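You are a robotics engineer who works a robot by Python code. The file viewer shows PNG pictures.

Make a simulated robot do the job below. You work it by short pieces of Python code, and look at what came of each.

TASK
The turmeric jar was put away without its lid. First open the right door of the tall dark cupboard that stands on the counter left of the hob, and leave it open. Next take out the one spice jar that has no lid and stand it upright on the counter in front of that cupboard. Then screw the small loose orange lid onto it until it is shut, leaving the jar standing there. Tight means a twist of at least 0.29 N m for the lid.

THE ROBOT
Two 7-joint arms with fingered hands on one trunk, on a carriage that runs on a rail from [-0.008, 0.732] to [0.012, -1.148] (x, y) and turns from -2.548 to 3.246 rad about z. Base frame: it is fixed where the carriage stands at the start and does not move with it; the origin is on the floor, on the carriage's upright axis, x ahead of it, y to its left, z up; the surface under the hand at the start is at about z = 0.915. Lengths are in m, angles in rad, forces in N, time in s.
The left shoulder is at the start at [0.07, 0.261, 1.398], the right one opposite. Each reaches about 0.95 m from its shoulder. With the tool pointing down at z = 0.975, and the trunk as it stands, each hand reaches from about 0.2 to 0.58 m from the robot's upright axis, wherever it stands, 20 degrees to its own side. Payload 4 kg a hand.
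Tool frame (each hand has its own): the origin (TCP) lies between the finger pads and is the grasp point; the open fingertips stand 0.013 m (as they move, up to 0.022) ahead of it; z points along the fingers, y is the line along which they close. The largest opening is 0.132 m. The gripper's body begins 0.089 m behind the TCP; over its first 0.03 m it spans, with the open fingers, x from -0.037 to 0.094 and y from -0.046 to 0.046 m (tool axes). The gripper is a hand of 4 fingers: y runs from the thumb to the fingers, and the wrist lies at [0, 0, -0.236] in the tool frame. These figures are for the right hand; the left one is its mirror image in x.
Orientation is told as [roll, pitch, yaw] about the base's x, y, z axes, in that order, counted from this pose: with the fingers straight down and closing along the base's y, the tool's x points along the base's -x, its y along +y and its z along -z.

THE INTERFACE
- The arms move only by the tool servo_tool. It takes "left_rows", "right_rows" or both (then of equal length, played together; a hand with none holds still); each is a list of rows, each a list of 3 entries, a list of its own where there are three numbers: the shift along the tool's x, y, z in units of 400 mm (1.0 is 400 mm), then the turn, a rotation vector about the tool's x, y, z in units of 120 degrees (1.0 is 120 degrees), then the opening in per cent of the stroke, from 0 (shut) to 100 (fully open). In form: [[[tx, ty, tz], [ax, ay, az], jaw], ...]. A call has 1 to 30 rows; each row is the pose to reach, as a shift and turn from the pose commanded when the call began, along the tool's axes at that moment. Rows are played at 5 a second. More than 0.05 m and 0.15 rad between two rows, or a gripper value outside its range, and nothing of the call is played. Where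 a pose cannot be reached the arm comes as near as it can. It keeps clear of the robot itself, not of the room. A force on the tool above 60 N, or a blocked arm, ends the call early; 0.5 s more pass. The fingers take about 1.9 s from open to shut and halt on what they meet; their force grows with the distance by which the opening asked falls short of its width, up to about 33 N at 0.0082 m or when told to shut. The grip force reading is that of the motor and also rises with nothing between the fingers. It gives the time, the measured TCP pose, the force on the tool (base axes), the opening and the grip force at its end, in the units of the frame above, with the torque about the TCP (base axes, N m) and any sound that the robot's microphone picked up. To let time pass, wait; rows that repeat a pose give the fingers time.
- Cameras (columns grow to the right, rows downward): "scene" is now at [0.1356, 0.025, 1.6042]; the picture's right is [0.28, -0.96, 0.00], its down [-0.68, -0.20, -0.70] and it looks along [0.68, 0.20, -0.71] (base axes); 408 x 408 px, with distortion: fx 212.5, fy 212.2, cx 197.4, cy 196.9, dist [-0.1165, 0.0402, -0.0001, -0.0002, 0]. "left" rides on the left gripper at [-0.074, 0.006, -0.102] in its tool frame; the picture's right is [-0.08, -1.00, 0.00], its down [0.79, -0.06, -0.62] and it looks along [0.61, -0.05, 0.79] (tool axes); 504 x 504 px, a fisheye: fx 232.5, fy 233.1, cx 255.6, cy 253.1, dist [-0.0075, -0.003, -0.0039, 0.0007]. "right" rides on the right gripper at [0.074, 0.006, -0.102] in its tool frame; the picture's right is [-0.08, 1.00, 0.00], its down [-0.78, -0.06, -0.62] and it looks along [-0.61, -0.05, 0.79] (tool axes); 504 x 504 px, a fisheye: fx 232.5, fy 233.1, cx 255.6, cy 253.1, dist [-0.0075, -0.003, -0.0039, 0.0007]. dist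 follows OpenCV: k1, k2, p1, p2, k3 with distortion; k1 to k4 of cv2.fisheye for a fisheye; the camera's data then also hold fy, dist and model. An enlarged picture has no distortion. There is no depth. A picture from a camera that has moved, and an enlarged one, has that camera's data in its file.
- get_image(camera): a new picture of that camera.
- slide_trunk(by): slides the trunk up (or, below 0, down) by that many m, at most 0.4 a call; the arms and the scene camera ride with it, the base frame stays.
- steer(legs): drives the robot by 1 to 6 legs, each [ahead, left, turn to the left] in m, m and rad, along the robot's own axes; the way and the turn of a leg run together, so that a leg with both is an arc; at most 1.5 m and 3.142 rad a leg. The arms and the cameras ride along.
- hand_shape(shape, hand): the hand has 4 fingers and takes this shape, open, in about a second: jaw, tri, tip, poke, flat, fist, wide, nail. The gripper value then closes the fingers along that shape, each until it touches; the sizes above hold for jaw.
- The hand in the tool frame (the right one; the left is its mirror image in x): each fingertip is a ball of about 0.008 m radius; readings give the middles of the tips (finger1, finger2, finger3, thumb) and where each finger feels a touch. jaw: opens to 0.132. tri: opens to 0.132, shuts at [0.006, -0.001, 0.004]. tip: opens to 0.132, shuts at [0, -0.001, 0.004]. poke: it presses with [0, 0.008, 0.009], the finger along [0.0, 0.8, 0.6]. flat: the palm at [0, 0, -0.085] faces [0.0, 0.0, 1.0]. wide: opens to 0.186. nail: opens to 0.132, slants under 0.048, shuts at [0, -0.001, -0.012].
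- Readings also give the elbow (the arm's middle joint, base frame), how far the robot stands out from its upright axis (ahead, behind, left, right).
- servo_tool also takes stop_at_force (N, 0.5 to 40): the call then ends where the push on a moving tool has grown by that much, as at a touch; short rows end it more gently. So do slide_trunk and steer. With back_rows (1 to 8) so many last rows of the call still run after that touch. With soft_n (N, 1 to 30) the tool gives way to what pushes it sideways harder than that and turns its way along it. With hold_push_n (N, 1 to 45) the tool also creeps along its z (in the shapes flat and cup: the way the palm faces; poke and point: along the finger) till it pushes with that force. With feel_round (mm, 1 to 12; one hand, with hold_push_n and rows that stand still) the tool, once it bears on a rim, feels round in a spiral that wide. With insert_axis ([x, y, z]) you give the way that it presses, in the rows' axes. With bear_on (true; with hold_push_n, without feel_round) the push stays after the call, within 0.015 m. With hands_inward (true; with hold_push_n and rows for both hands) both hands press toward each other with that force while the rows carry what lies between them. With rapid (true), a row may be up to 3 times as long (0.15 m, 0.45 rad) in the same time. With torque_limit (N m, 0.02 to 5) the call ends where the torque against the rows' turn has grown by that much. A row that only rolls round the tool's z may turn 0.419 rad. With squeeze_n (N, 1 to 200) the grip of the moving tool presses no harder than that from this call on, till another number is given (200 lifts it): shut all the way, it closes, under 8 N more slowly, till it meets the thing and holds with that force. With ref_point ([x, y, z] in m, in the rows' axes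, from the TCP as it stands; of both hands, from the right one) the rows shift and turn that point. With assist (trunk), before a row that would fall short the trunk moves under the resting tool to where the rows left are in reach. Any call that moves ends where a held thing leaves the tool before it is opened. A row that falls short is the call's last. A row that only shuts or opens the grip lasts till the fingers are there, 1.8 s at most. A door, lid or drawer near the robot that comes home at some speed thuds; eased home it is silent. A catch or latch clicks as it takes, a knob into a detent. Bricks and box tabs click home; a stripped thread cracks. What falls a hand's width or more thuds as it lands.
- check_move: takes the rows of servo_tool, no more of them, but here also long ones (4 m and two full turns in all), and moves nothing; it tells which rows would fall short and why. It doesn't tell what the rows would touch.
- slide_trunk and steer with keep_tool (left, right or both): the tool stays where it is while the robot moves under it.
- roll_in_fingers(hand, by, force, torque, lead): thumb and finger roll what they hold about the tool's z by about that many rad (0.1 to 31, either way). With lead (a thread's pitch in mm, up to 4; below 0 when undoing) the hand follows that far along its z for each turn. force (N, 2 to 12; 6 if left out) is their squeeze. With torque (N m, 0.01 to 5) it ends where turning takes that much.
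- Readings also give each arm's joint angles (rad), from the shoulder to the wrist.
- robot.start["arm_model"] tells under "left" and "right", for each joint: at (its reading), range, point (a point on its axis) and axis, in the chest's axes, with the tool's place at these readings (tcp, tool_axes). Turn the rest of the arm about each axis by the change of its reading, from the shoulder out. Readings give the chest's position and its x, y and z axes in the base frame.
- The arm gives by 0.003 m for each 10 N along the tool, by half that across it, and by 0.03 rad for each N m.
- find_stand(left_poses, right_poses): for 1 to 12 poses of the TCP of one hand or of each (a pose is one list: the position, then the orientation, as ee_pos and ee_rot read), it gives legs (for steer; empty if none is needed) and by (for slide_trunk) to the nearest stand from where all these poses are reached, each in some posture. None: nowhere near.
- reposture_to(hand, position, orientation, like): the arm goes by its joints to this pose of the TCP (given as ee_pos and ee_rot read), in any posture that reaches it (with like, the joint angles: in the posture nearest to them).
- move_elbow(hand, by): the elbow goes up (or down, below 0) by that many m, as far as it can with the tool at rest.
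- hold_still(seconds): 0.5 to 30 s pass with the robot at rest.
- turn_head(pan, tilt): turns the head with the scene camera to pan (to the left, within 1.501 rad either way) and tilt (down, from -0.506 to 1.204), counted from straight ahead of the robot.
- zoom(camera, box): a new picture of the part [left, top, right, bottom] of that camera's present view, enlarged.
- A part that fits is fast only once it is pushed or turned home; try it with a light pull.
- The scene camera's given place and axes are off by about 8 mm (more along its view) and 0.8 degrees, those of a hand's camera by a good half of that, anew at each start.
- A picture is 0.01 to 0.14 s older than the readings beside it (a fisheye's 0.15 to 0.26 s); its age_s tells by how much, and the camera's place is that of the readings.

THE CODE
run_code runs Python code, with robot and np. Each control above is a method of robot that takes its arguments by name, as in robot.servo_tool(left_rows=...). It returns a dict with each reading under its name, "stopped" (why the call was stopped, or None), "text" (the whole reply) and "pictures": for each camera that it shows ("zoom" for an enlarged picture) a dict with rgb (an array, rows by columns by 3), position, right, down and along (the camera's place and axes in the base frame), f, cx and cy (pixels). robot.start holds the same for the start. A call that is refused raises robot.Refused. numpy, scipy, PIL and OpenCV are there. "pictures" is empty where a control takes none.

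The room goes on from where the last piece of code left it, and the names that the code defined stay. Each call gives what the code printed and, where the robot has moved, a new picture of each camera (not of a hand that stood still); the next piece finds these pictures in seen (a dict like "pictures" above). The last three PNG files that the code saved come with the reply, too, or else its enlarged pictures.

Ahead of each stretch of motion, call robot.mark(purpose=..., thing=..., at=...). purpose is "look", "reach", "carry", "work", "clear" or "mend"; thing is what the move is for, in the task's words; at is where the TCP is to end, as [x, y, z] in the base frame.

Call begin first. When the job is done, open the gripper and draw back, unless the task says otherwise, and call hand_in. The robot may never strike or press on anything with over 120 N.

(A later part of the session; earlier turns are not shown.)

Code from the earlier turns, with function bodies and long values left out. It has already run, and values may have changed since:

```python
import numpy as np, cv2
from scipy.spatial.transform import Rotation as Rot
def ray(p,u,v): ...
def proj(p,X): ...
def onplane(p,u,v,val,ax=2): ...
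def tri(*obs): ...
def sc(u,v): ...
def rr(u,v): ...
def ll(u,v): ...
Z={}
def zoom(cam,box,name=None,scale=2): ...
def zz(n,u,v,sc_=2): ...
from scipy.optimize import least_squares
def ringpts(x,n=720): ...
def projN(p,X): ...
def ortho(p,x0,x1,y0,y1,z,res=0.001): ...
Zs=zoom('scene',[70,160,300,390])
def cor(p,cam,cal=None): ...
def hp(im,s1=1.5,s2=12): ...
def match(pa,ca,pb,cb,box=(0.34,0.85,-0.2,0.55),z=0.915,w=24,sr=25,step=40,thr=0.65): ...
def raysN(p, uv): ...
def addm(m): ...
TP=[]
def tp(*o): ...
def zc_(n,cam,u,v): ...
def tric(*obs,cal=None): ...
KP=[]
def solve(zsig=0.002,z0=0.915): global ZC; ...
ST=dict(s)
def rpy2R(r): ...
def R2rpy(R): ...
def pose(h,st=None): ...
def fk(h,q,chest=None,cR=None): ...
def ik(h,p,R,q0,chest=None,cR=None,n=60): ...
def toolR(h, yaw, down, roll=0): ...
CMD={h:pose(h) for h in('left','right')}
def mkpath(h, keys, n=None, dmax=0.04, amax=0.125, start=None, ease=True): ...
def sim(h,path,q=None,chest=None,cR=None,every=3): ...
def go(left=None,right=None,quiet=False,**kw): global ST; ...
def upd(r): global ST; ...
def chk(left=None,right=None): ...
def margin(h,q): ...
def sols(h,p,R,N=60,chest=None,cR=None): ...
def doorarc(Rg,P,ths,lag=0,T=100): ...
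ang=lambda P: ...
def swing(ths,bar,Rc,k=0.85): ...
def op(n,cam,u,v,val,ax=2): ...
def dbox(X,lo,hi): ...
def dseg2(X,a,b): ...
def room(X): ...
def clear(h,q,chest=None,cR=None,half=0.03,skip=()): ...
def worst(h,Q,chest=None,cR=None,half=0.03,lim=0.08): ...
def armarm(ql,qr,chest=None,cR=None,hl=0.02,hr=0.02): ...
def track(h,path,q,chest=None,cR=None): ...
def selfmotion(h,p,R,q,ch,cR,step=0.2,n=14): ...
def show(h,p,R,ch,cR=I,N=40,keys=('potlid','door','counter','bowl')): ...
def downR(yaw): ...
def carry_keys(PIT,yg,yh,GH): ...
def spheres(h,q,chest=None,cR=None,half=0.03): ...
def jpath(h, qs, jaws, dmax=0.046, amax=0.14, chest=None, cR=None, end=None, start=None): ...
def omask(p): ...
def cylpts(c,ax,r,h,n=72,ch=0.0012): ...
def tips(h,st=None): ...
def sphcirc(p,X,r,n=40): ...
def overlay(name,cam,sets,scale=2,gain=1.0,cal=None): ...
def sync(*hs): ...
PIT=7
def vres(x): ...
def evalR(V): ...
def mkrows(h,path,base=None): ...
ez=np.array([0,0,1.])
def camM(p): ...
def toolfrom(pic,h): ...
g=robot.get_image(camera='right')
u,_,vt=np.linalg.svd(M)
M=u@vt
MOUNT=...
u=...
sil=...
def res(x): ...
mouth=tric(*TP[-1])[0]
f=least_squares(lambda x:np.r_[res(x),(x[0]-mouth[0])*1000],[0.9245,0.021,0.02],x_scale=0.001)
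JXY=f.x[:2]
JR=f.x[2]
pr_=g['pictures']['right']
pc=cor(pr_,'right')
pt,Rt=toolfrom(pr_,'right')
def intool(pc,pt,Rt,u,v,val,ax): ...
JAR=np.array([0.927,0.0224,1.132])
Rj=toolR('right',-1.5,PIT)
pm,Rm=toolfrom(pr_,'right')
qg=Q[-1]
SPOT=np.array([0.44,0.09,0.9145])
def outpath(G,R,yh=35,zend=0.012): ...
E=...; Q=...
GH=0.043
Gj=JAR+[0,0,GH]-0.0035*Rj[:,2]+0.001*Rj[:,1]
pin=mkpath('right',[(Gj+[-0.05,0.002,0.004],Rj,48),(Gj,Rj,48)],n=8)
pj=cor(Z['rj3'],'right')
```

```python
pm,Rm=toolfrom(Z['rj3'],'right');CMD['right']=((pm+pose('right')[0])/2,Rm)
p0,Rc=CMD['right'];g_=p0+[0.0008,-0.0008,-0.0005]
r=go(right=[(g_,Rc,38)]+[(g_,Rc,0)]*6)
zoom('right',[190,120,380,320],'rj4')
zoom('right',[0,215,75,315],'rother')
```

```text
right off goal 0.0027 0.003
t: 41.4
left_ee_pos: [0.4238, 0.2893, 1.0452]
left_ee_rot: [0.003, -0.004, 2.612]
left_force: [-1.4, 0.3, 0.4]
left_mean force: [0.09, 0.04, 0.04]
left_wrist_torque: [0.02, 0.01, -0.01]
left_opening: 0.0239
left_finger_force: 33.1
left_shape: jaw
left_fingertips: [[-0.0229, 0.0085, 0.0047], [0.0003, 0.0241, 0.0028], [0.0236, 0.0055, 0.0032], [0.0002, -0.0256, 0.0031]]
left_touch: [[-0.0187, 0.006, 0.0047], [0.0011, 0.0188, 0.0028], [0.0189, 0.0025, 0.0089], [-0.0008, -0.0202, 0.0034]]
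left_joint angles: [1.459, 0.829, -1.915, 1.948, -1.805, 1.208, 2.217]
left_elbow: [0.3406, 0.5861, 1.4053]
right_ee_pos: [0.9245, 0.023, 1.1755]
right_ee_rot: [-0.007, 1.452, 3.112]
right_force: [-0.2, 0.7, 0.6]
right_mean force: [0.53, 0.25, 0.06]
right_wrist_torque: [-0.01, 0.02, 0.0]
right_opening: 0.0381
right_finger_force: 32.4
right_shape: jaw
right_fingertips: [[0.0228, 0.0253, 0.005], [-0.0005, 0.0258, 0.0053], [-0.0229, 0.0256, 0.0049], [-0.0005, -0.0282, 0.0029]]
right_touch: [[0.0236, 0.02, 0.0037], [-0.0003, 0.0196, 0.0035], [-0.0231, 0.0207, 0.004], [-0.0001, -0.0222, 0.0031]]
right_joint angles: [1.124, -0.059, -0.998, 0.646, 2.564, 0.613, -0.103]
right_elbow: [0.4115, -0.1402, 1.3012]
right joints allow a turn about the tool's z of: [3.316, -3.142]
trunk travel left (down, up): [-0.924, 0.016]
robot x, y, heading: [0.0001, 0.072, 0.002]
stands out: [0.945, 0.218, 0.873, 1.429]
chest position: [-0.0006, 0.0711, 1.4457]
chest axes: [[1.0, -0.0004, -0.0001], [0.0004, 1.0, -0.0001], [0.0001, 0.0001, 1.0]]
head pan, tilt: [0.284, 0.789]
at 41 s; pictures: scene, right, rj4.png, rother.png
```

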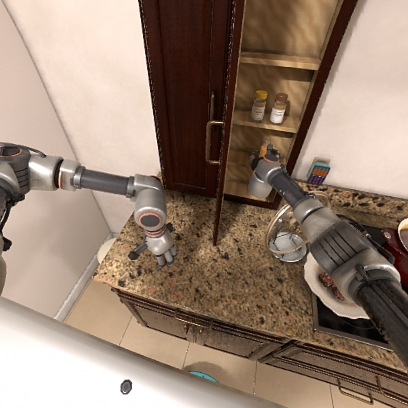

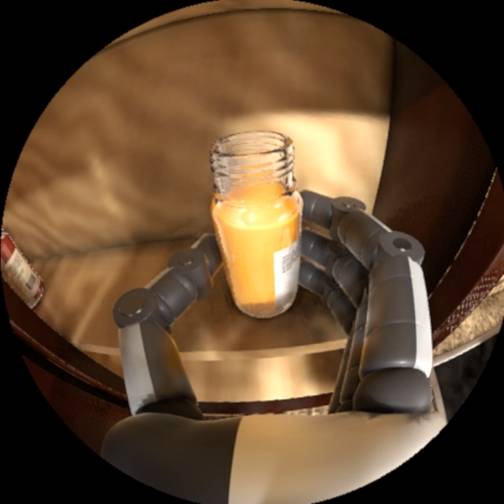

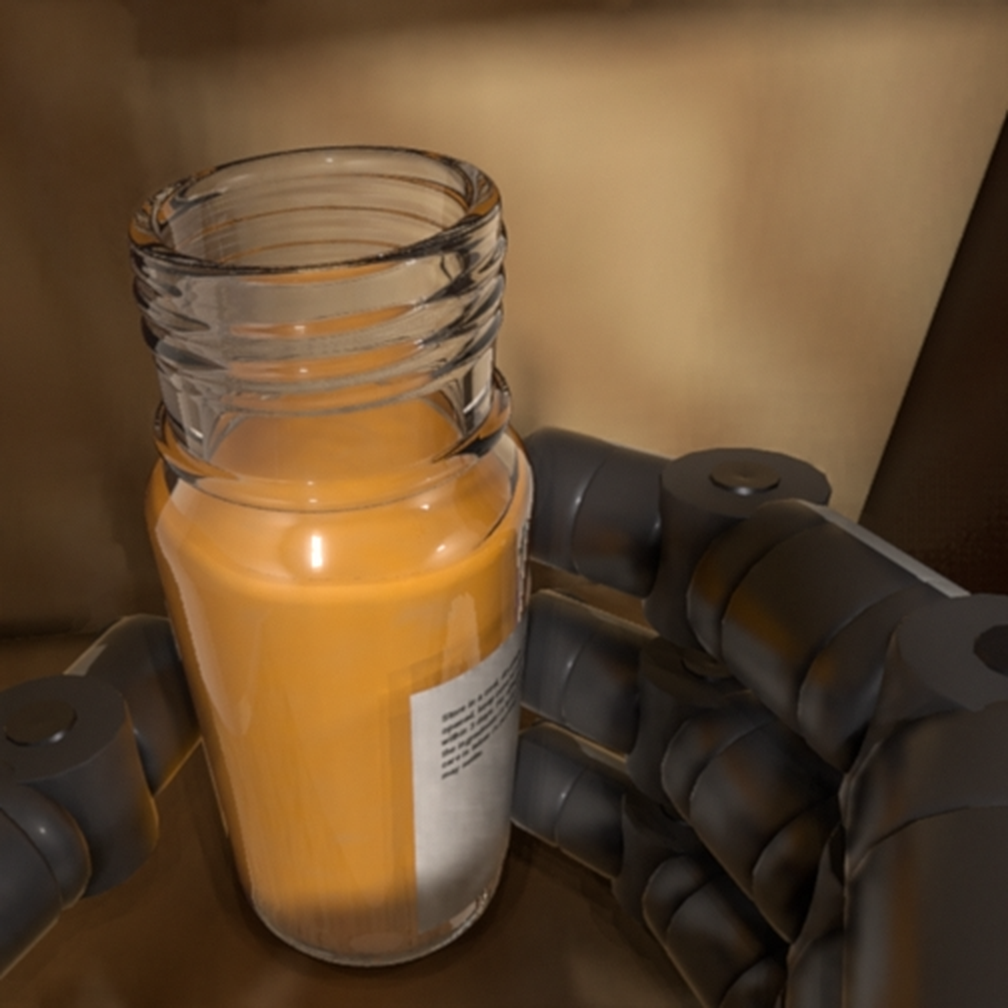

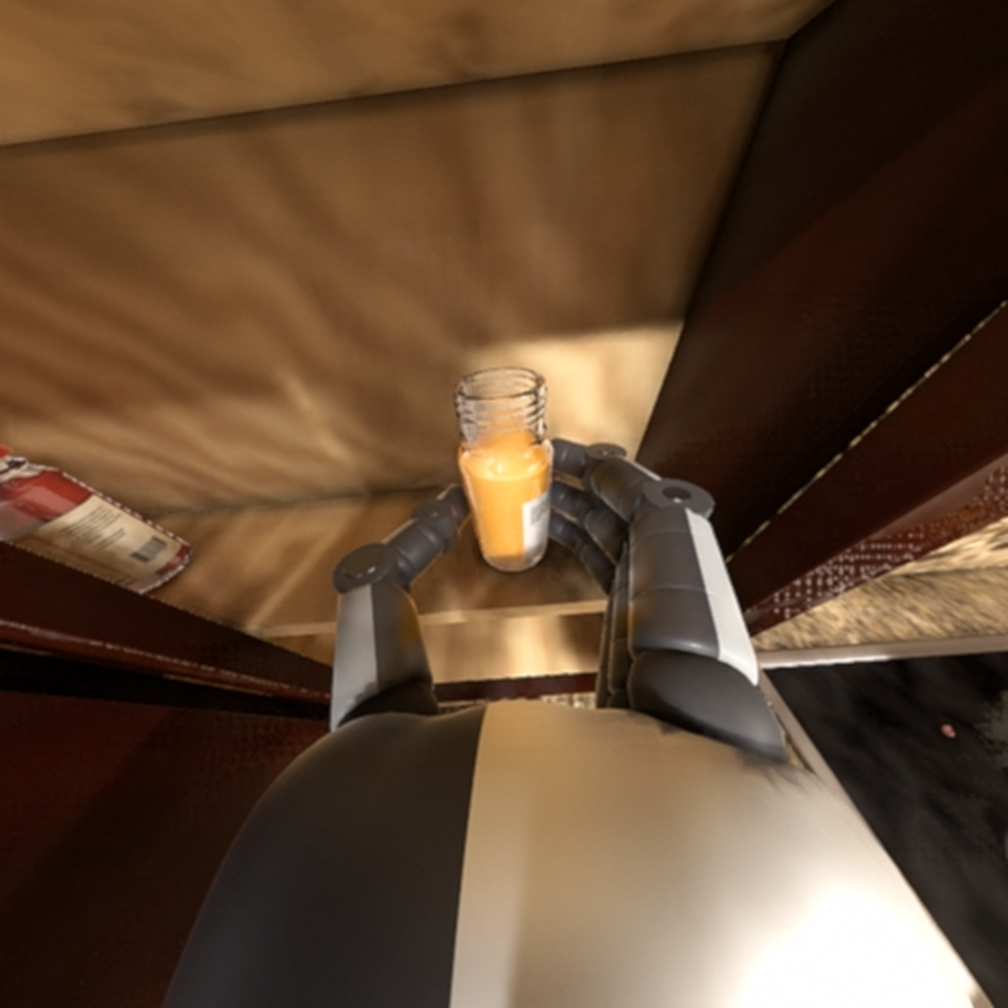

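```python
pm,Rm=toolfrom(Z['rj4'],'right');p0=(pm+pose('right')[0])/2;CMD['right']=(p0,Rm);RJ0=Rm.copy();print(p0,Rm)
GH=p0[2]-1.132
keys=outpath(p0,Rm,35,zend=0.009)
first=[(p0+[-0.001,0,0.004],Rm,0),(p0+[-0.006,0.0005,0.010],Rm,0)]
po=first+mkpath('right',keys[1:],start=first[-1],dmax=0.03)
Q,E=track('right',po,np.array(ST['right_joint angles']))
print(len(po),Q[-1].round(2),'e %.3f maxq5 %.2f'%(E,Q[:,4].max()),worst('right',Q,half=0.022),min(armarm(ST['left_joint angles'],q,hr=0.022) for q in Q))
print(np.array([p for p,_,_ in po]).round(3))
c=robot.check_move(right_rows=mkrows('right',po));print(c['text'])
if 'every row is in reach' in c['text'] and E<1e-3 and len(po)<=30:
    robot.mark(purpose='carry',thing='turmeric jar without a lid',at=list(map(float,po[-1][0]-[0,0,0.009])))
    r=go(right=po)
    zoom('right',[190,120,380,320],'rj5')
```

```text
[0.9252 0.022  1.1763] [[ 0.1206 -0.0248  0.9924]
 [-0.0025 -0.9997 -0.0247]
 [ 0.9927  0.0005 -0.1206]]
27 [ 0.41  0.55 -1.55  1.94  2.03  0.86  0.1 ] e 0.000 maxq5 2.77 {'potlid': (0.031, 'fing', 11), 'door': (0.032, 'thumb', 12), 'frameR': (0.017, 'fing', 0), 'shelf': (0.018, 'fing', 0), 'shelf2': (0.056, 'cam', 0), 'cupL': (0.073, 'thumb', 4), 'counter': (0.021, 'fing', 26)} (0.101, 'fing', 'thumb')
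[[0.924 0.022 1.18 ]
 [0.919 0.023 1.186]
 [0.905 0.024 1.188]
 [0.882 0.026 1.192]
 [0.855 0.029 1.197]
 [0.828 0.032 1.202]
 [0.801 0.034 1.207]
 [0.774 0.037 1.213]
 [0.747 0.039 1.22 ]
 [0.719 0.04  1.225]
 [0.692 0.042 1.229]
 [0.664 0.043 1.232]
 [0.636 0.045 1.232]
 [0.608 0.046 1.229]
 [0.58  0.047 1.222]
 [0.553 0.049 1.213]
 [0.529 0.052 1.2  ]
 [0.507 0.057 1.183]
 [0.489 0.062 1.163]
 [0.474 0.069 1.14 ]
 [0.462 0.075 1.115]
 [0.453 0.08  1.088]
 [0.446 0.084 1.061]
 [0.442 0.086 1.034]
 [0.439 0.088 1.006]
 [0.438 0.088 0.982]
 [0.437 0.088 0.968]]
every row is in reach
right fingertips at the last pose, as now bent (base frame): [[0.457, 0.07, 0.988], [0.455, 0.068, 0.965], [0.453, 0.066, 0.943], [0.422, 0.111, 0.966]]
right off goal 0.0026 0.008
t: 47.2
left_ee_pos: [0.4239, 0.2893, 1.0452]
left_ee_rot: [0.003, -0.004, 2.612]
left_force: [-0.1, 0.4, 0.0]
left_wrist_torque: [0.01, -0.01, -0.03]
left_opening: 0.0239
left_finger_force: 32.9
left_shape: jaw
left_fingertips: [[-0.0229, 0.0085, 0.0047], [0.0003, 0.0241, 0.0028], [0.0236, 0.0055, 0.0032], [0.0002, -0.0256, 0.0031]]
left_touch: [[-0.0183, 0.006, 0.0057], [0.0012, 0.0192, 0.0037], [0.0195, 0.0022, 0.0091], [-0.0008, -0.0202, 0.0032]]
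left_joint angles: [1.461, 0.829, -1.915, 1.95, -1.803, 1.208, 2.217]
left_elbow: [0.3406, 0.5861, 1.4053]
right_ee_pos: [0.4363, 0.0866, 0.9662]
right_ee_rot: [0.022, 1.457, -2.511]
right_force: [-0.1, -0.2, -1.8]
right_wrist_torque: [-0.01, 0.04, -0.03]
right_opening: 0.0381
right_finger_force: 33.3
right_shape: jaw
right_fingertips: [[0.0228, 0.0253, 0.005], [-0.0005, 0.0258, 0.0053], [-0.0229, 0.0256, 0.0049], [-0.0005, -0.0282, 0.0029]]
right_touch: [[0.0226, 0.02, 0.0046], [0.0, 0.02, 0.0041], [-0.0231, 0.0216, 0.0043], [-0.0001, -0.0212, 0.0043]]
right_joint angles: [0.438, 0.543, -1.587, 1.929, 2.016, 0.887, 0.127]
right_elbow: [0.2115, -0.3547, 1.141]
right joints allow a turn about the tool's z of: [4.189, -3.665]
trunk travel left (down, up): [-0.924, 0.016]
robot x, y, heading: [0.0001, 0.072, 0.002]
stands out: [0.536, 0.219, 0.873, 1.429]
chest position: [-0.0011, 0.0707, 1.4455]
chest axes: [[1.0, -0.0004, -0.0001], [0.0004, 1.0, 0.0], [0.0001, 0.0, 1.0]]
head pan, tilt: [0.284, 0.789]
at 47 s; pictures: scene, right, rj5.png
```

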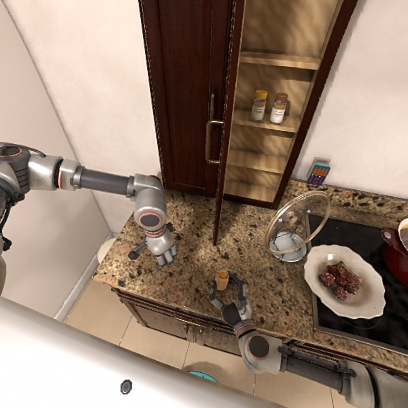

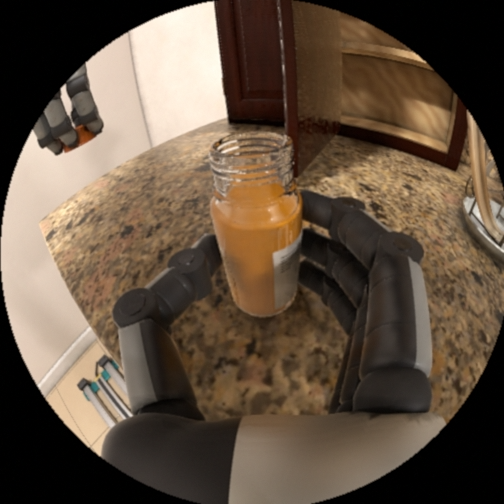

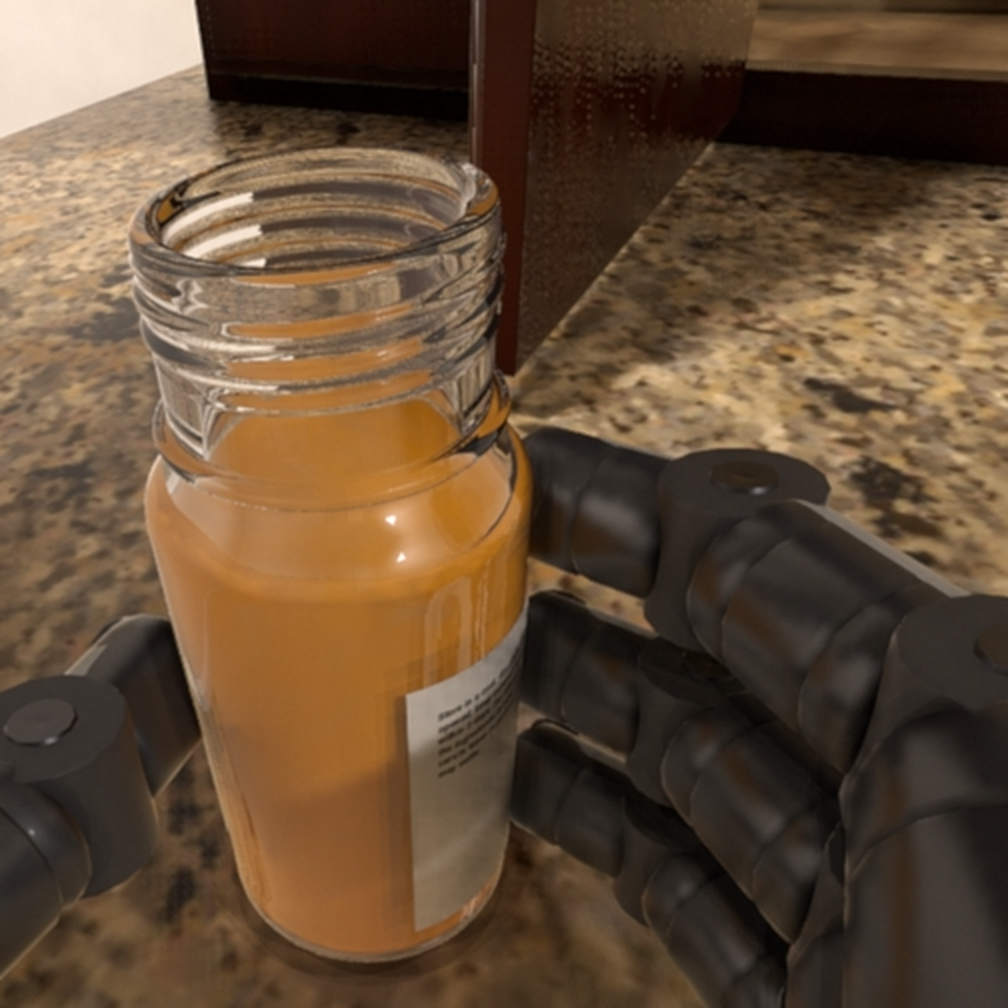

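```python
pm,Rm=toolfrom(Z['rj5'],'right');p0=(pm+pose('right')[0])/2;CMD['right']=(p0,Rm)
upt=RJ0.T@ez
def level(R,upt):
    a=R@upt;ax=np.cross(a,ez);return Rot.from_rotvec(ax/np.linalg.norm(ax)*np.arcsin(np.linalg.norm(ax))).as_matrix()@R
print('tilt',Rm@upt);Rl_=level(Rm,upt)
r=go(right=[(p0-[0,0,d],Rl_,0) for d in(0.003,0.0055,0.0075,0.009,0.0105,0.012)],stop_at_force=3)
zoom('right',[30,55,130,165],'rl1')
zoom('scene',[198,258,250,310],'sj5')
zoom('left',[150,250,290,390],'lj1')
```

```text
tilt [-0.0048  0.0015  1.    ]
right off goal 0.0017 0.004
t: 49.1
left_ee_pos: [0.4237, 0.2893, 1.0452]
left_ee_rot: [0.003, -0.004, 2.612]
left_force: [-0.2, -0.2, 0.5]
left_wrist_torque: [0.01, 0.04, -0.01]
left_opening: 0.0238
left_finger_force: 33.4
left_shape: jaw
left_fingertips: [[-0.0229, 0.0085, 0.0047], [0.0002, 0.0242, 0.0042], [0.0236, 0.0055, 0.0032], [0.0002, -0.0256, 0.0031]]
left_touch: [[-0.0194, 0.0062, 0.0046], [0.0009, 0.0191, 0.0022], [0.0195, 0.0033, 0.0102], [-0.0011, -0.0199, 0.0032]]
left_joint angles: [1.459, 0.829, -1.915, 1.948, -1.805, 1.208, 2.217]
left_elbow: [0.3406, 0.5861, 1.4053]
right_ee_pos: [0.4375, 0.0878, 0.9556]
right_ee_rot: [0.002, 1.447, -2.529]
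right_force: [0.1, -0.6, 0.6]
right_wrist_torque: [-0.01, 0.0, -0.01]
right_opening: 0.0381
right_finger_force: 33.1
right_shape: jaw
right_fingertips: [[0.0228, 0.0253, 0.005], [0.0007, 0.0241, 0.0051], [-0.0229, 0.0256, 0.0049], [-0.0005, -0.0282, 0.0029]]
right_touch: [[0.0232, 0.0197, 0.005], [0.0, 0.0203, 0.0037], [-0.0228, 0.0205, 0.0038], [-0.0002, -0.0224, 0.0037]]
right_joint angles: [0.443, 0.529, -1.602, 1.895, 2.007, 0.888, 0.154]
right_elbow: [0.2128, -0.3525, 1.1402]
right joints allow a turn about the tool's z of: [4.189, -3.665]
trunk travel left (down, up): [-0.924, 0.016]
robot x, y, heading: [0.0001, 0.072, 0.002]
stands out: [0.536, 0.218, 0.873, 1.429]
chest position: [-0.0011, 0.0707, 1.4458]
chest axes: [[1.0, -0.0004, 0.0], [0.0004, 1.0, 0.0], [0.0, 0.0, 1.0]]
head pan, tilt: [0.284, 0.789]
stopped in row 6 (right hand): the force on the tool changed by as much as was asked; the commanded pose now lies on the row's line, as far along as the tool got
at 49 s; pictures: scene, right, rl1.png, sj5.png, lj1.png
```

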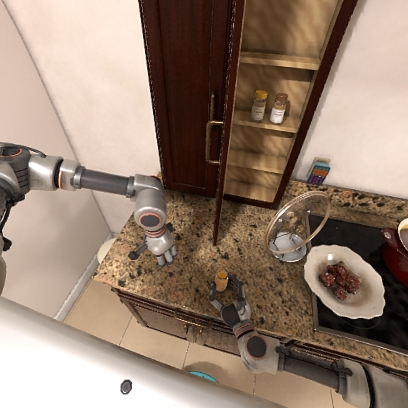

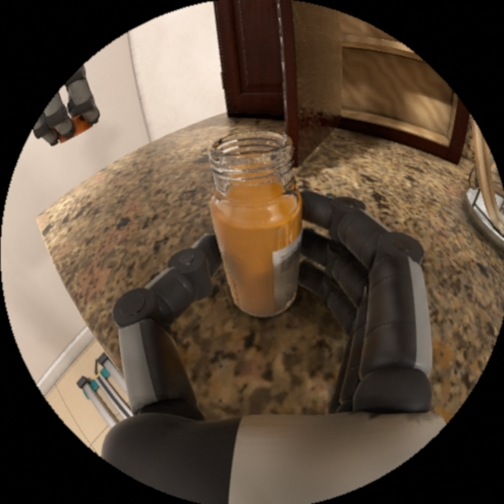

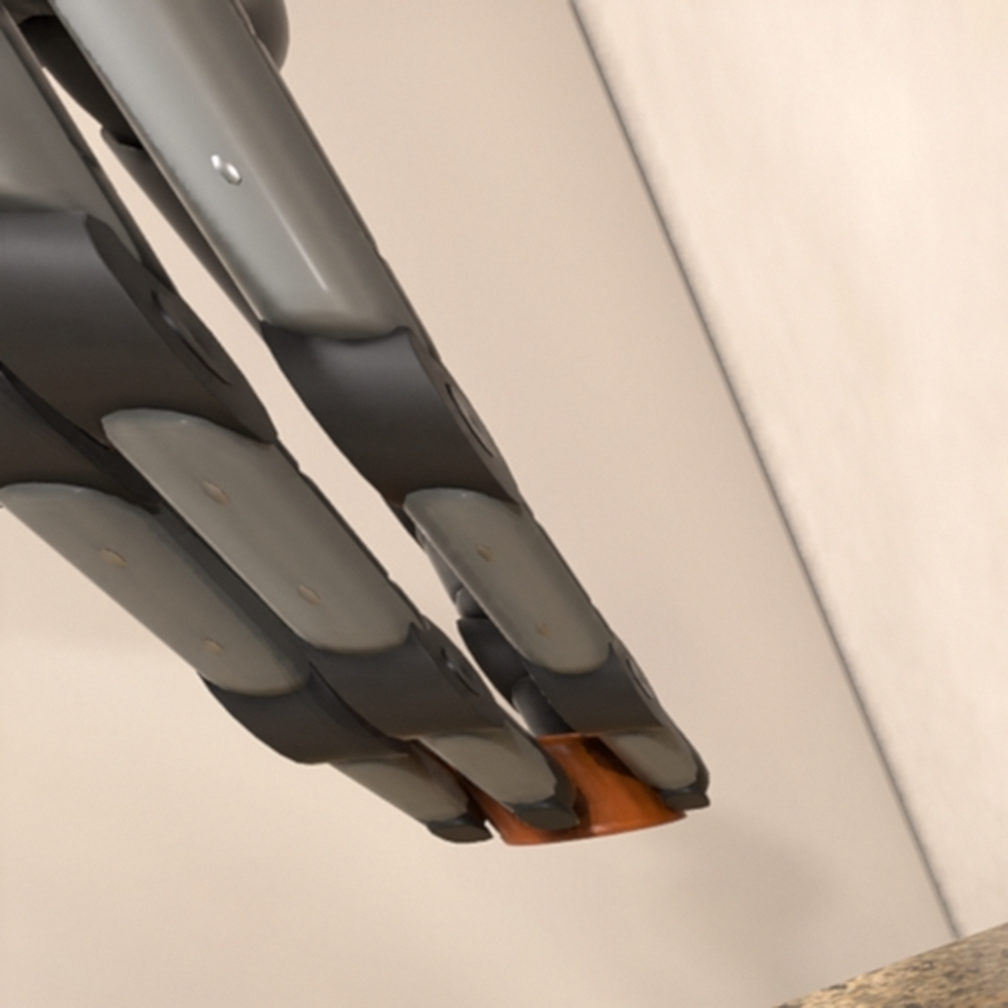

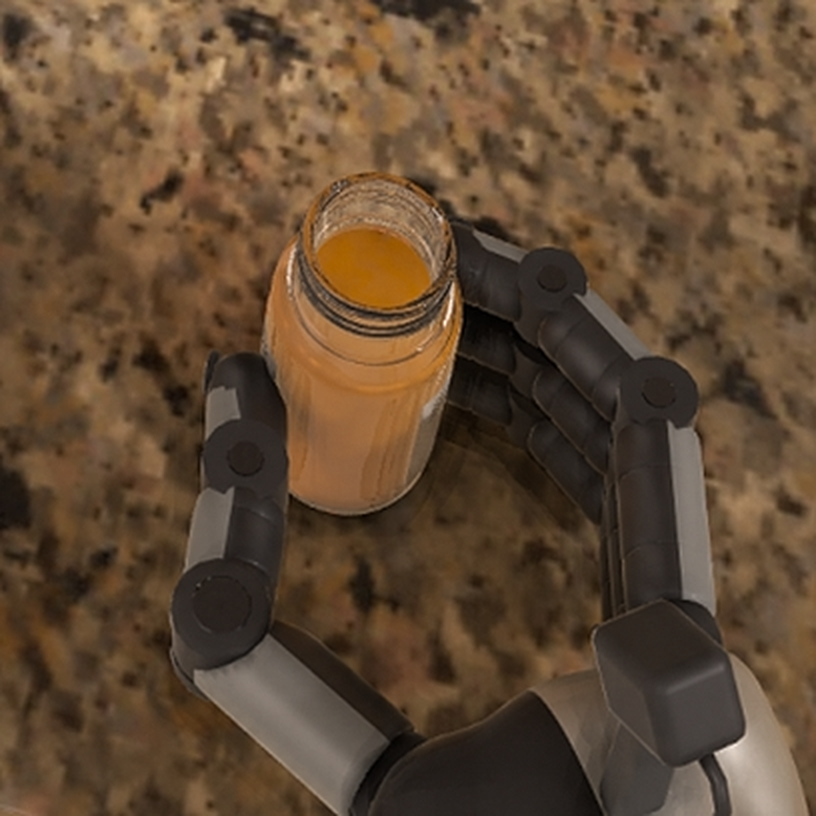

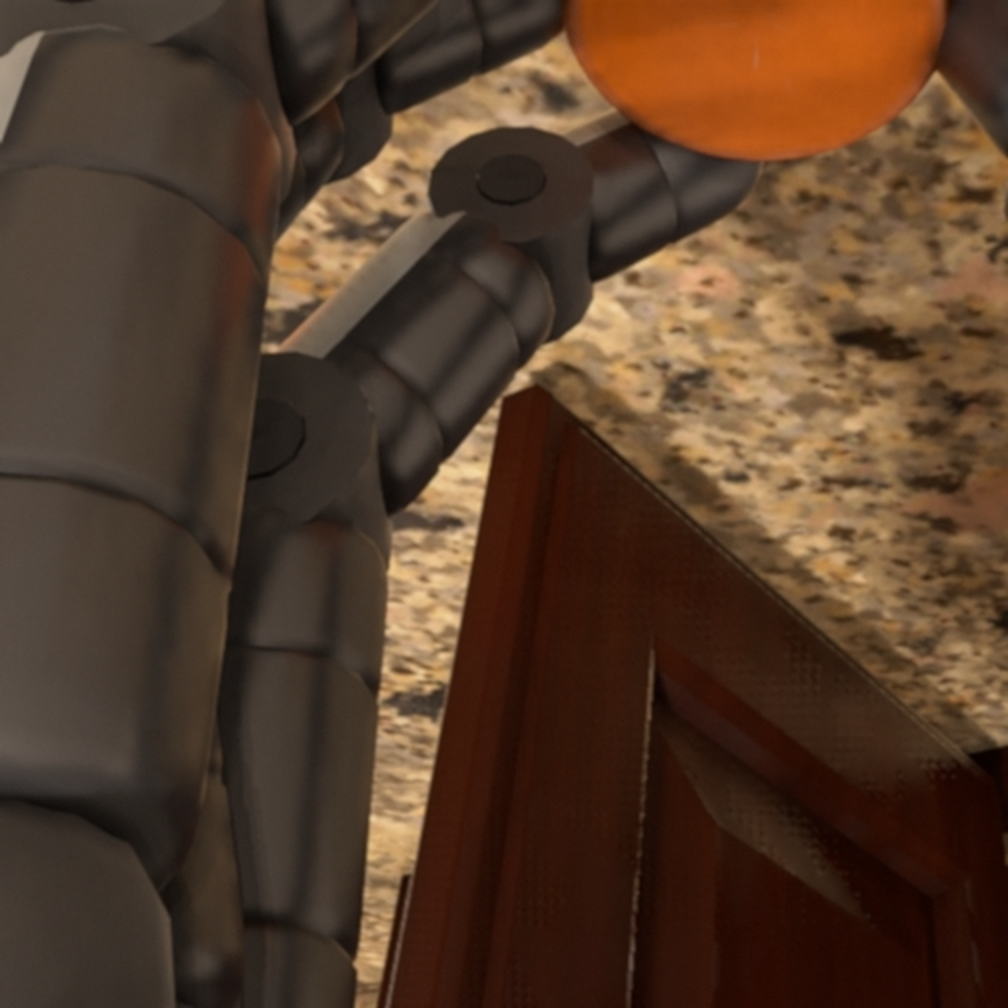

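```python
zoom('right',[190,120,380,320],'rj6')
zoom('left',[200,190,305,295],'lh_lid3')
from scipy.ndimage import map_coordinates
def edgepts(p,c,angs,rmin,rmax,thr=None):
    # outline of the orange lid along rays from c (pixel of the zoom)
    im=cv2.GaussianBlur(p['rgb'].astype(np.float32),(0,0),1.0)
    f=(im[...,0]-im[...,1])/(im[...,0]+im[...,1]+im[...,2]+20)
    out=[]
    for a in np.radians(angs):
        r=np.arange(rmin,rmax,0.25);u=c[0]+r*np.cos(a);v=c[1]+r*np.sin(a)
        y=map_coordinates(f,[v,u],order=1);g=np.gradient(y);k=np.argmin(g)
        out.append((u[k],v[k]))
    return np.array(out)
E2=edgepts(Z['llid2'],(229,135),np.arange(0,360,8),80,115)
E3=edgepts(Z['lh_lid3'],(250,255),np.r_[np.arange(-84,-8,5),np.arange(38,88,5),np.arange(132,160,5)],130,185)
overlay('llid2','left',[(E2,(0,255,0))],gain=1.4);overlay('lh_lid3','left',[(E3,(0,255,0))],gain=1.4)
```

```text
at 49 s; pictures: rj6.png, llid2.png, lh_lid3.png
```

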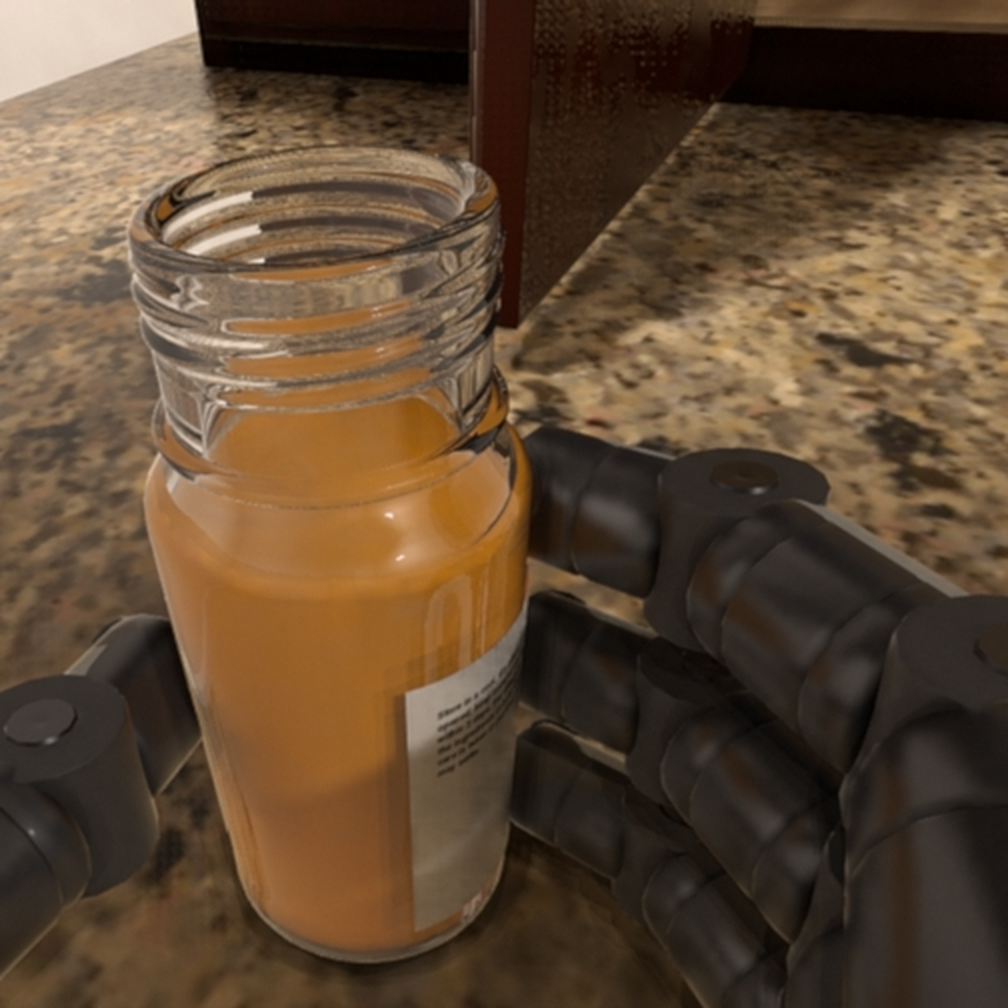

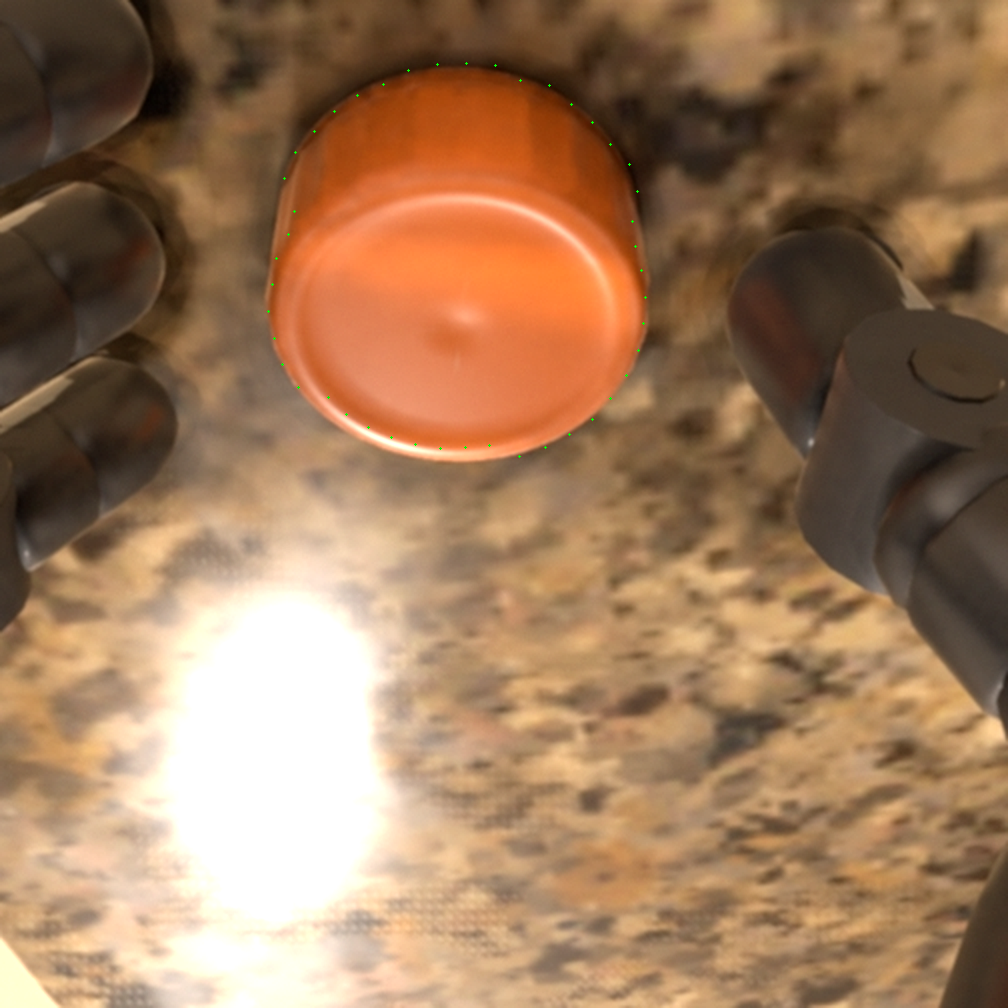

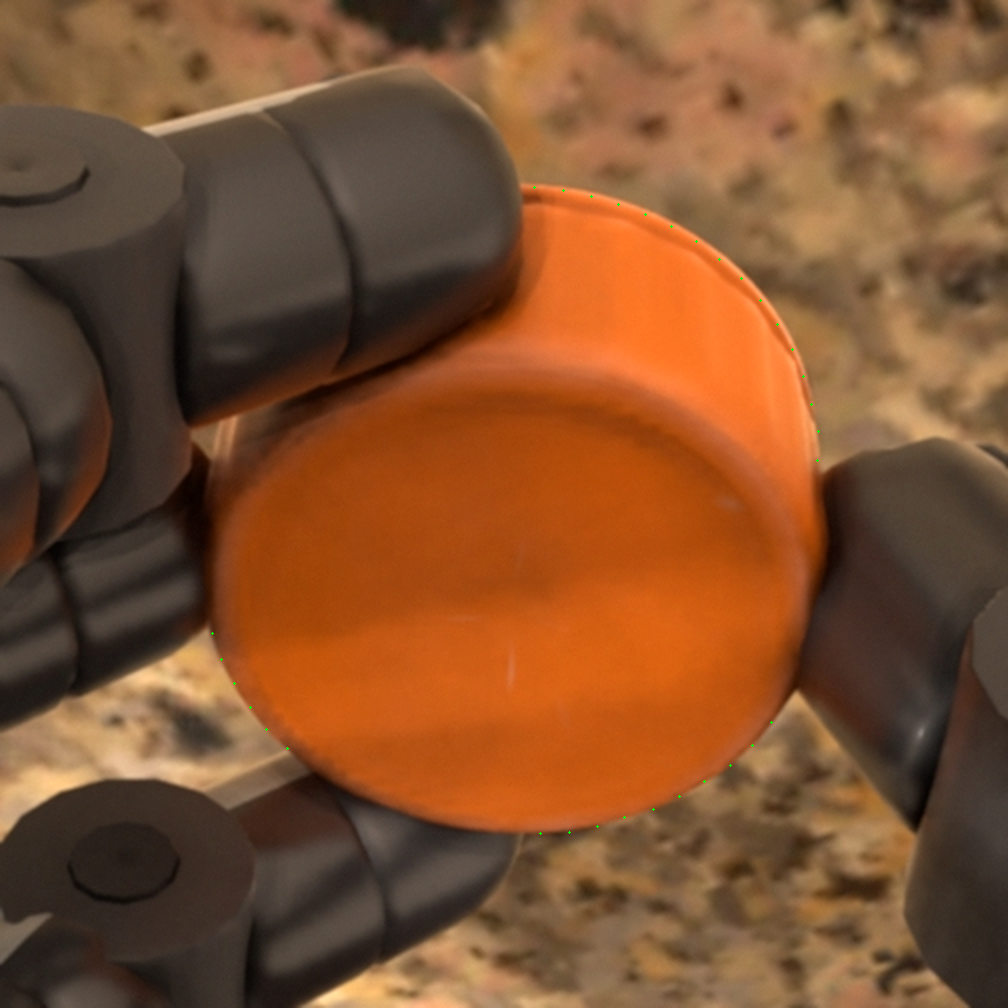

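```python
def lidpts(c,ax,sh,n=90):
    rb,rt,h=sh;fl=0.0018
    ax=ax/np.linalg.norm(ax);e1=np.cross(ax,[1,0.01,0.02]);e1/=np.linalg.norm(e1);e2=np.cross(ax,e1);t=np.linspace(0,2*np.pi,n,endpoint=False)
    ring=np.cos(t)[:,None]*e1+np.sin(t)[:,None]*e2
    return np.vstack([c+rb*ring]+[c+(rt-fl+fl*np.cos(a))*ring+(h-fl+fl*np.sin(a))*ax for a in(0,0.5,1.0,1.57)])
def silres(p,X,E):
    H=cv2.convexHull(projN(p,X).astype(np.float32)*50)
    return np.array([cv2.pointPolygonTest(H,(float(u*50),float(v*50)),True)/50 for u,v in E])*np.linalg.norm(p['position']-X.mean(0))/p['f']*1000
pA=cor(Z['llid2'],'left')
EA=(np.array([(458,67),(400,76),(340,108),(295,158),(277,215),(266,295),(275,350),(310,405),(370,445),(455,463),(540,450),(600,412),(638,355),(650,295),(642,225),(630,165),(585,112),(525,78)])+.5)/2-.5
f=least_squares(lambda x:silres(pA,lidpts(np.array([x[0],x[1],0.9137]),ez,x[2:5]),EA),[0.4494,0.0967,0.0195,0.019,0.0185],x_scale=0.001,diff_step=1e-4)
print(f.x,f.fun.round(2));SH=f.x[2:5]
def fitlid(name,E,x0=None,extra=()):
    p=cor(Z[name],'left');pt,Rt=toolfrom(Z[name],'left')
    def X(x,pt=pt,Rt=Rt): return lidpts(pt+Rt@x[:3],Rt@np.array([x[3],x[4],-1.]),SH)
    def res(x):
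        r=[silres(p,X(x),E)]
        for pp,(p2,R2),E2_ in extra: r.append(silres(pp,X(x,p2,R2),E2_))
        return np.concatenate(r)
    f=least_squares(lambda y:res(y*[.001,.001,.001,.05,.05]-[1,1,1,1,1]),(np.array([0,-0.002,0.0165,0,0] if x0 is None else x0)+1)/[.001,.001,.001,.05,.05],diff_step=3e-5,loss='soft_l1',f_scale=0.2)
    x=f.x*[.001,.001,.001,.05,.05]-1
    print('lid in tool',x[:3],'tilt deg',np.degrees(x[3:]),'rms',np.sqrt(np.mean(f.fun**2)));return x,X(x)
E3b=np.vstack([E3,(np.array([(215,430),(207,490),(826,520),(820,580),(400,812)])+.5)/2-.5])
xl,X_=fitlid('lh_lid3',E3b)
overlay('lh_lid3','left',[(projN(cor(Z['lh_lid3'],'left'),X_),(0,255,0))],gain=1.4)
# mouth
def ringres(p,c,r,E):
    t=np.linspace(0,2*np.pi,720);U=projN(p,c+r*np.stack([np.cos(t),np.sin(t),0*t],1));H=(U*50).astype(np.float32)
    return np.array([cv2.pointPolygonTest(H,(float(u*50),float(v*50)),True)/50 for u,v in E])*np.linalg.norm(p['position']-c)/p['f']*1000
hp_=lambda L_:(np.array(L_,float)+.5)/2-.5
Er=hp_([(130,232),(160,190),(230,160),(340,145),(440,155),(490,178),(499,197),(465,228),(380,258),(260,274),(170,265)])
Es=hp_([(301,240),(322,193),(375,172),(428,193),(456,245),(440,295),(385,316),(325,296)])
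f=least_squares(lambda x:np.r_[ringres(cor(Z['rj6'],'right'),x[:3],x[3],Er),0.5*ringres(cor(Z['sj5'],'scene'),x[:3],x[3],Es)],[0.44,0.09,1.015,0.0168],x_scale=0.001,diff_step=1e-4)
print('mouth',f.x,f.fun.round(2));MOUTH=f.x[:3];MR=f.x[3]
pt,Rt=toolfrom(Z['rj6'],'right');print('right tcp',pt,'mouth in tool',Rt.T@(MOUTH-pt),'axis pt at tcp level',Rt.T@(np.r_[MOUTH[:2],pt[2]]-pt))
```

```text
[0.45   0.0959 0.0199 0.0192 0.0175] [-0.13 -0.04  0.23  0.15 -0.03 -0.19  0.02  0.04 -0.01 -0.05 -0.19  0.07
  0.31 -0.02 -0.03 -0.19  0.09 -0.07]
lid in tool [ 0.0021 -0.0027  0.0172] tilt deg [-3.3828  3.4032] rms 0.13527598753017678
mouth [0.4373 0.0885 1.0138 0.0161] [-0.22  0.13  0.01  0.17  0.49  0.59  0.31  0.53  0.49  0.04 -0.4   0.3
  0.14 -0.57 -1.02 -1.2  -0.76  0.36  0.22]
right tcp [0.4372 0.0876 0.9561] mouth in tool [ 0.0573 -0.0006 -0.0066] axis pt at tcp level [ 0.0001 -0.0007  0.0007]
at 49 s; pictures: lh_lid3.png
```

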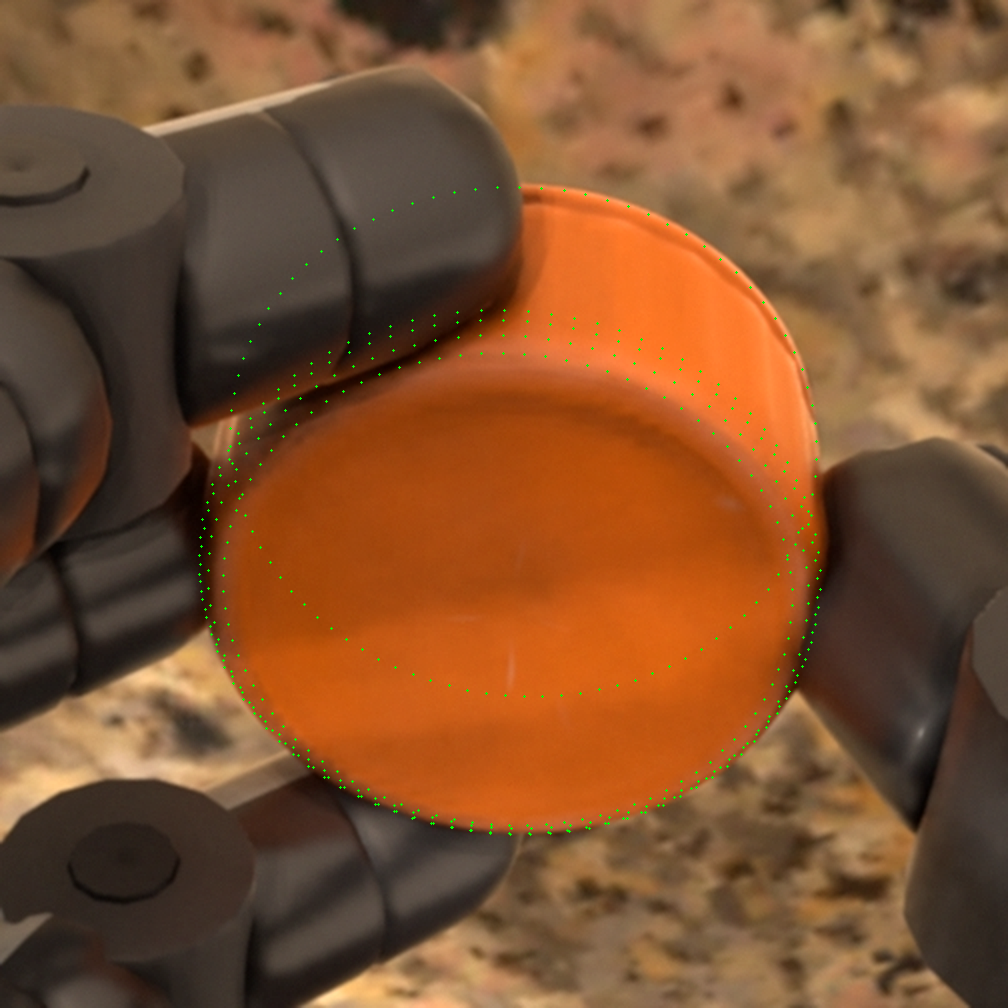

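```python
pm,Rm=toolfrom(Z['lh_lid3'],'left');CMD['left']=((pm+pose('left')[0])/2,Rm)
MOUTH=np.array([0.438,0.089,1.0145])
lidc=np.array([0.001,-0.0025,0.017])
Ra=downR(170);Pa=MOUTH+[0,0,0.013]-Ra@lidc
pl=mkpath('left',[([0.428,0.19,1.052],downR(160),0),(Pa,Ra,0)],dmax=0.03)
Q,E=track('left',pl,np.array(ST['left_joint angles']));print(len(pl),Q[-1].round(2),E,worst('left',Q,half=0.02),min(armarm(q,ST['right_joint angles'],hr=0.022) for q in Q))
c=robot.check_move(left_rows=mkrows('left',pl));print(c['text'])
if 'every row is in reach' in c['text']:
    robot.mark(purpose='carry',thing='small loose orange lid',at=list(map(float,Pa-[0,0,0.02])))
    r=go(left=pl)
    zoom('right',[190,60,320,190],'ra')
    zoom('left',[195,165,320,290],'la')
```

```text
8 [ 1.39  0.28 -1.8   1.67 -1.78  1.31  2.83] 4.829696734189308e-06 {'door': (0.033, 'wrist', 5)} (0.031, 'fing', 'cam')
every row is in reach
left fingertips at the last pose, as now bent (base frame): [[0.413, 0.082, 1.039], [0.433, 0.062, 1.04], [0.459, 0.077, 1.04], [0.441, 0.111, 1.041]]
left off goal 0.0027 0.004
t: 51.1
left_ee_pos: [0.4377, 0.0848, 1.046]
left_ee_rot: [0.001, -0.003, 2.969]
left_force: [-1.4, -1.2, 0.2]
left_wrist_torque: [0.03, 0.01, 0.01]
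left_opening: 0.0238
left_finger_force: 33.0
left_shape: jaw
left_fingertips: [[-0.0229, 0.0085, 0.0047], [0.0001, 0.0243, 0.0029], [0.0223, 0.004, 0.0042], [0.0002, -0.0256, 0.0031]]
left_touch: [[-0.0193, 0.0061, 0.0053], [0.0008, 0.0193, 0.0026], [0.0193, 0.0032, 0.0087], [-0.0006, -0.0199, 0.0022]]
left_joint angles: [1.382, 0.279, -1.794, 1.665, -1.778, 1.319, 2.829]
left_elbow: [0.4293, 0.405, 1.3677]
right_ee_pos: [0.4374, 0.0878, 0.9557]
right_ee_rot: [0.004, 1.447, -2.529]
right_force: [0.6, -0.5, -0.1]
right_wrist_torque: [-0.01, 0.02, 0.02]
right_opening: 0.0381
right_finger_force: 33.3
right_shape: jaw
right_fingertips: [[0.0228, 0.0253, 0.005], [0.0007, 0.0241, 0.0051], [-0.0229, 0.0256, 0.0049], [-0.0005, -0.0282, 0.0029]]
right_touch: [[0.0225, 0.0197, 0.0041], [0.0003, 0.0203, 0.0051], [-0.0224, 0.0213, 0.0043], [0.0, -0.0217, 0.0033]]
right_joint angles: [0.445, 0.531, -1.6, 1.902, 2.014, 0.89, 0.147]
right_elbow: [0.2127, -0.3512, 1.1394]
left joints allow a turn about the tool's z of: [5.76, -0.175]
trunk travel left (down, up): [-0.924, 0.016]
robot x, y, heading: [0.0001, 0.072, 0.002]
stands out: [0.545, 0.219, 0.873, 1.429]
chest position: [-0.0013, 0.0707, 1.4447]
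chest axes: [[1.0, -0.0004, 0.0], [0.0004, 1.0, 0.0], [0.0, 0.0, 1.0]]
head pan, tilt: [0.284, 0.789]
at 51 s; pictures: scene, left, ra.png, la.png
```

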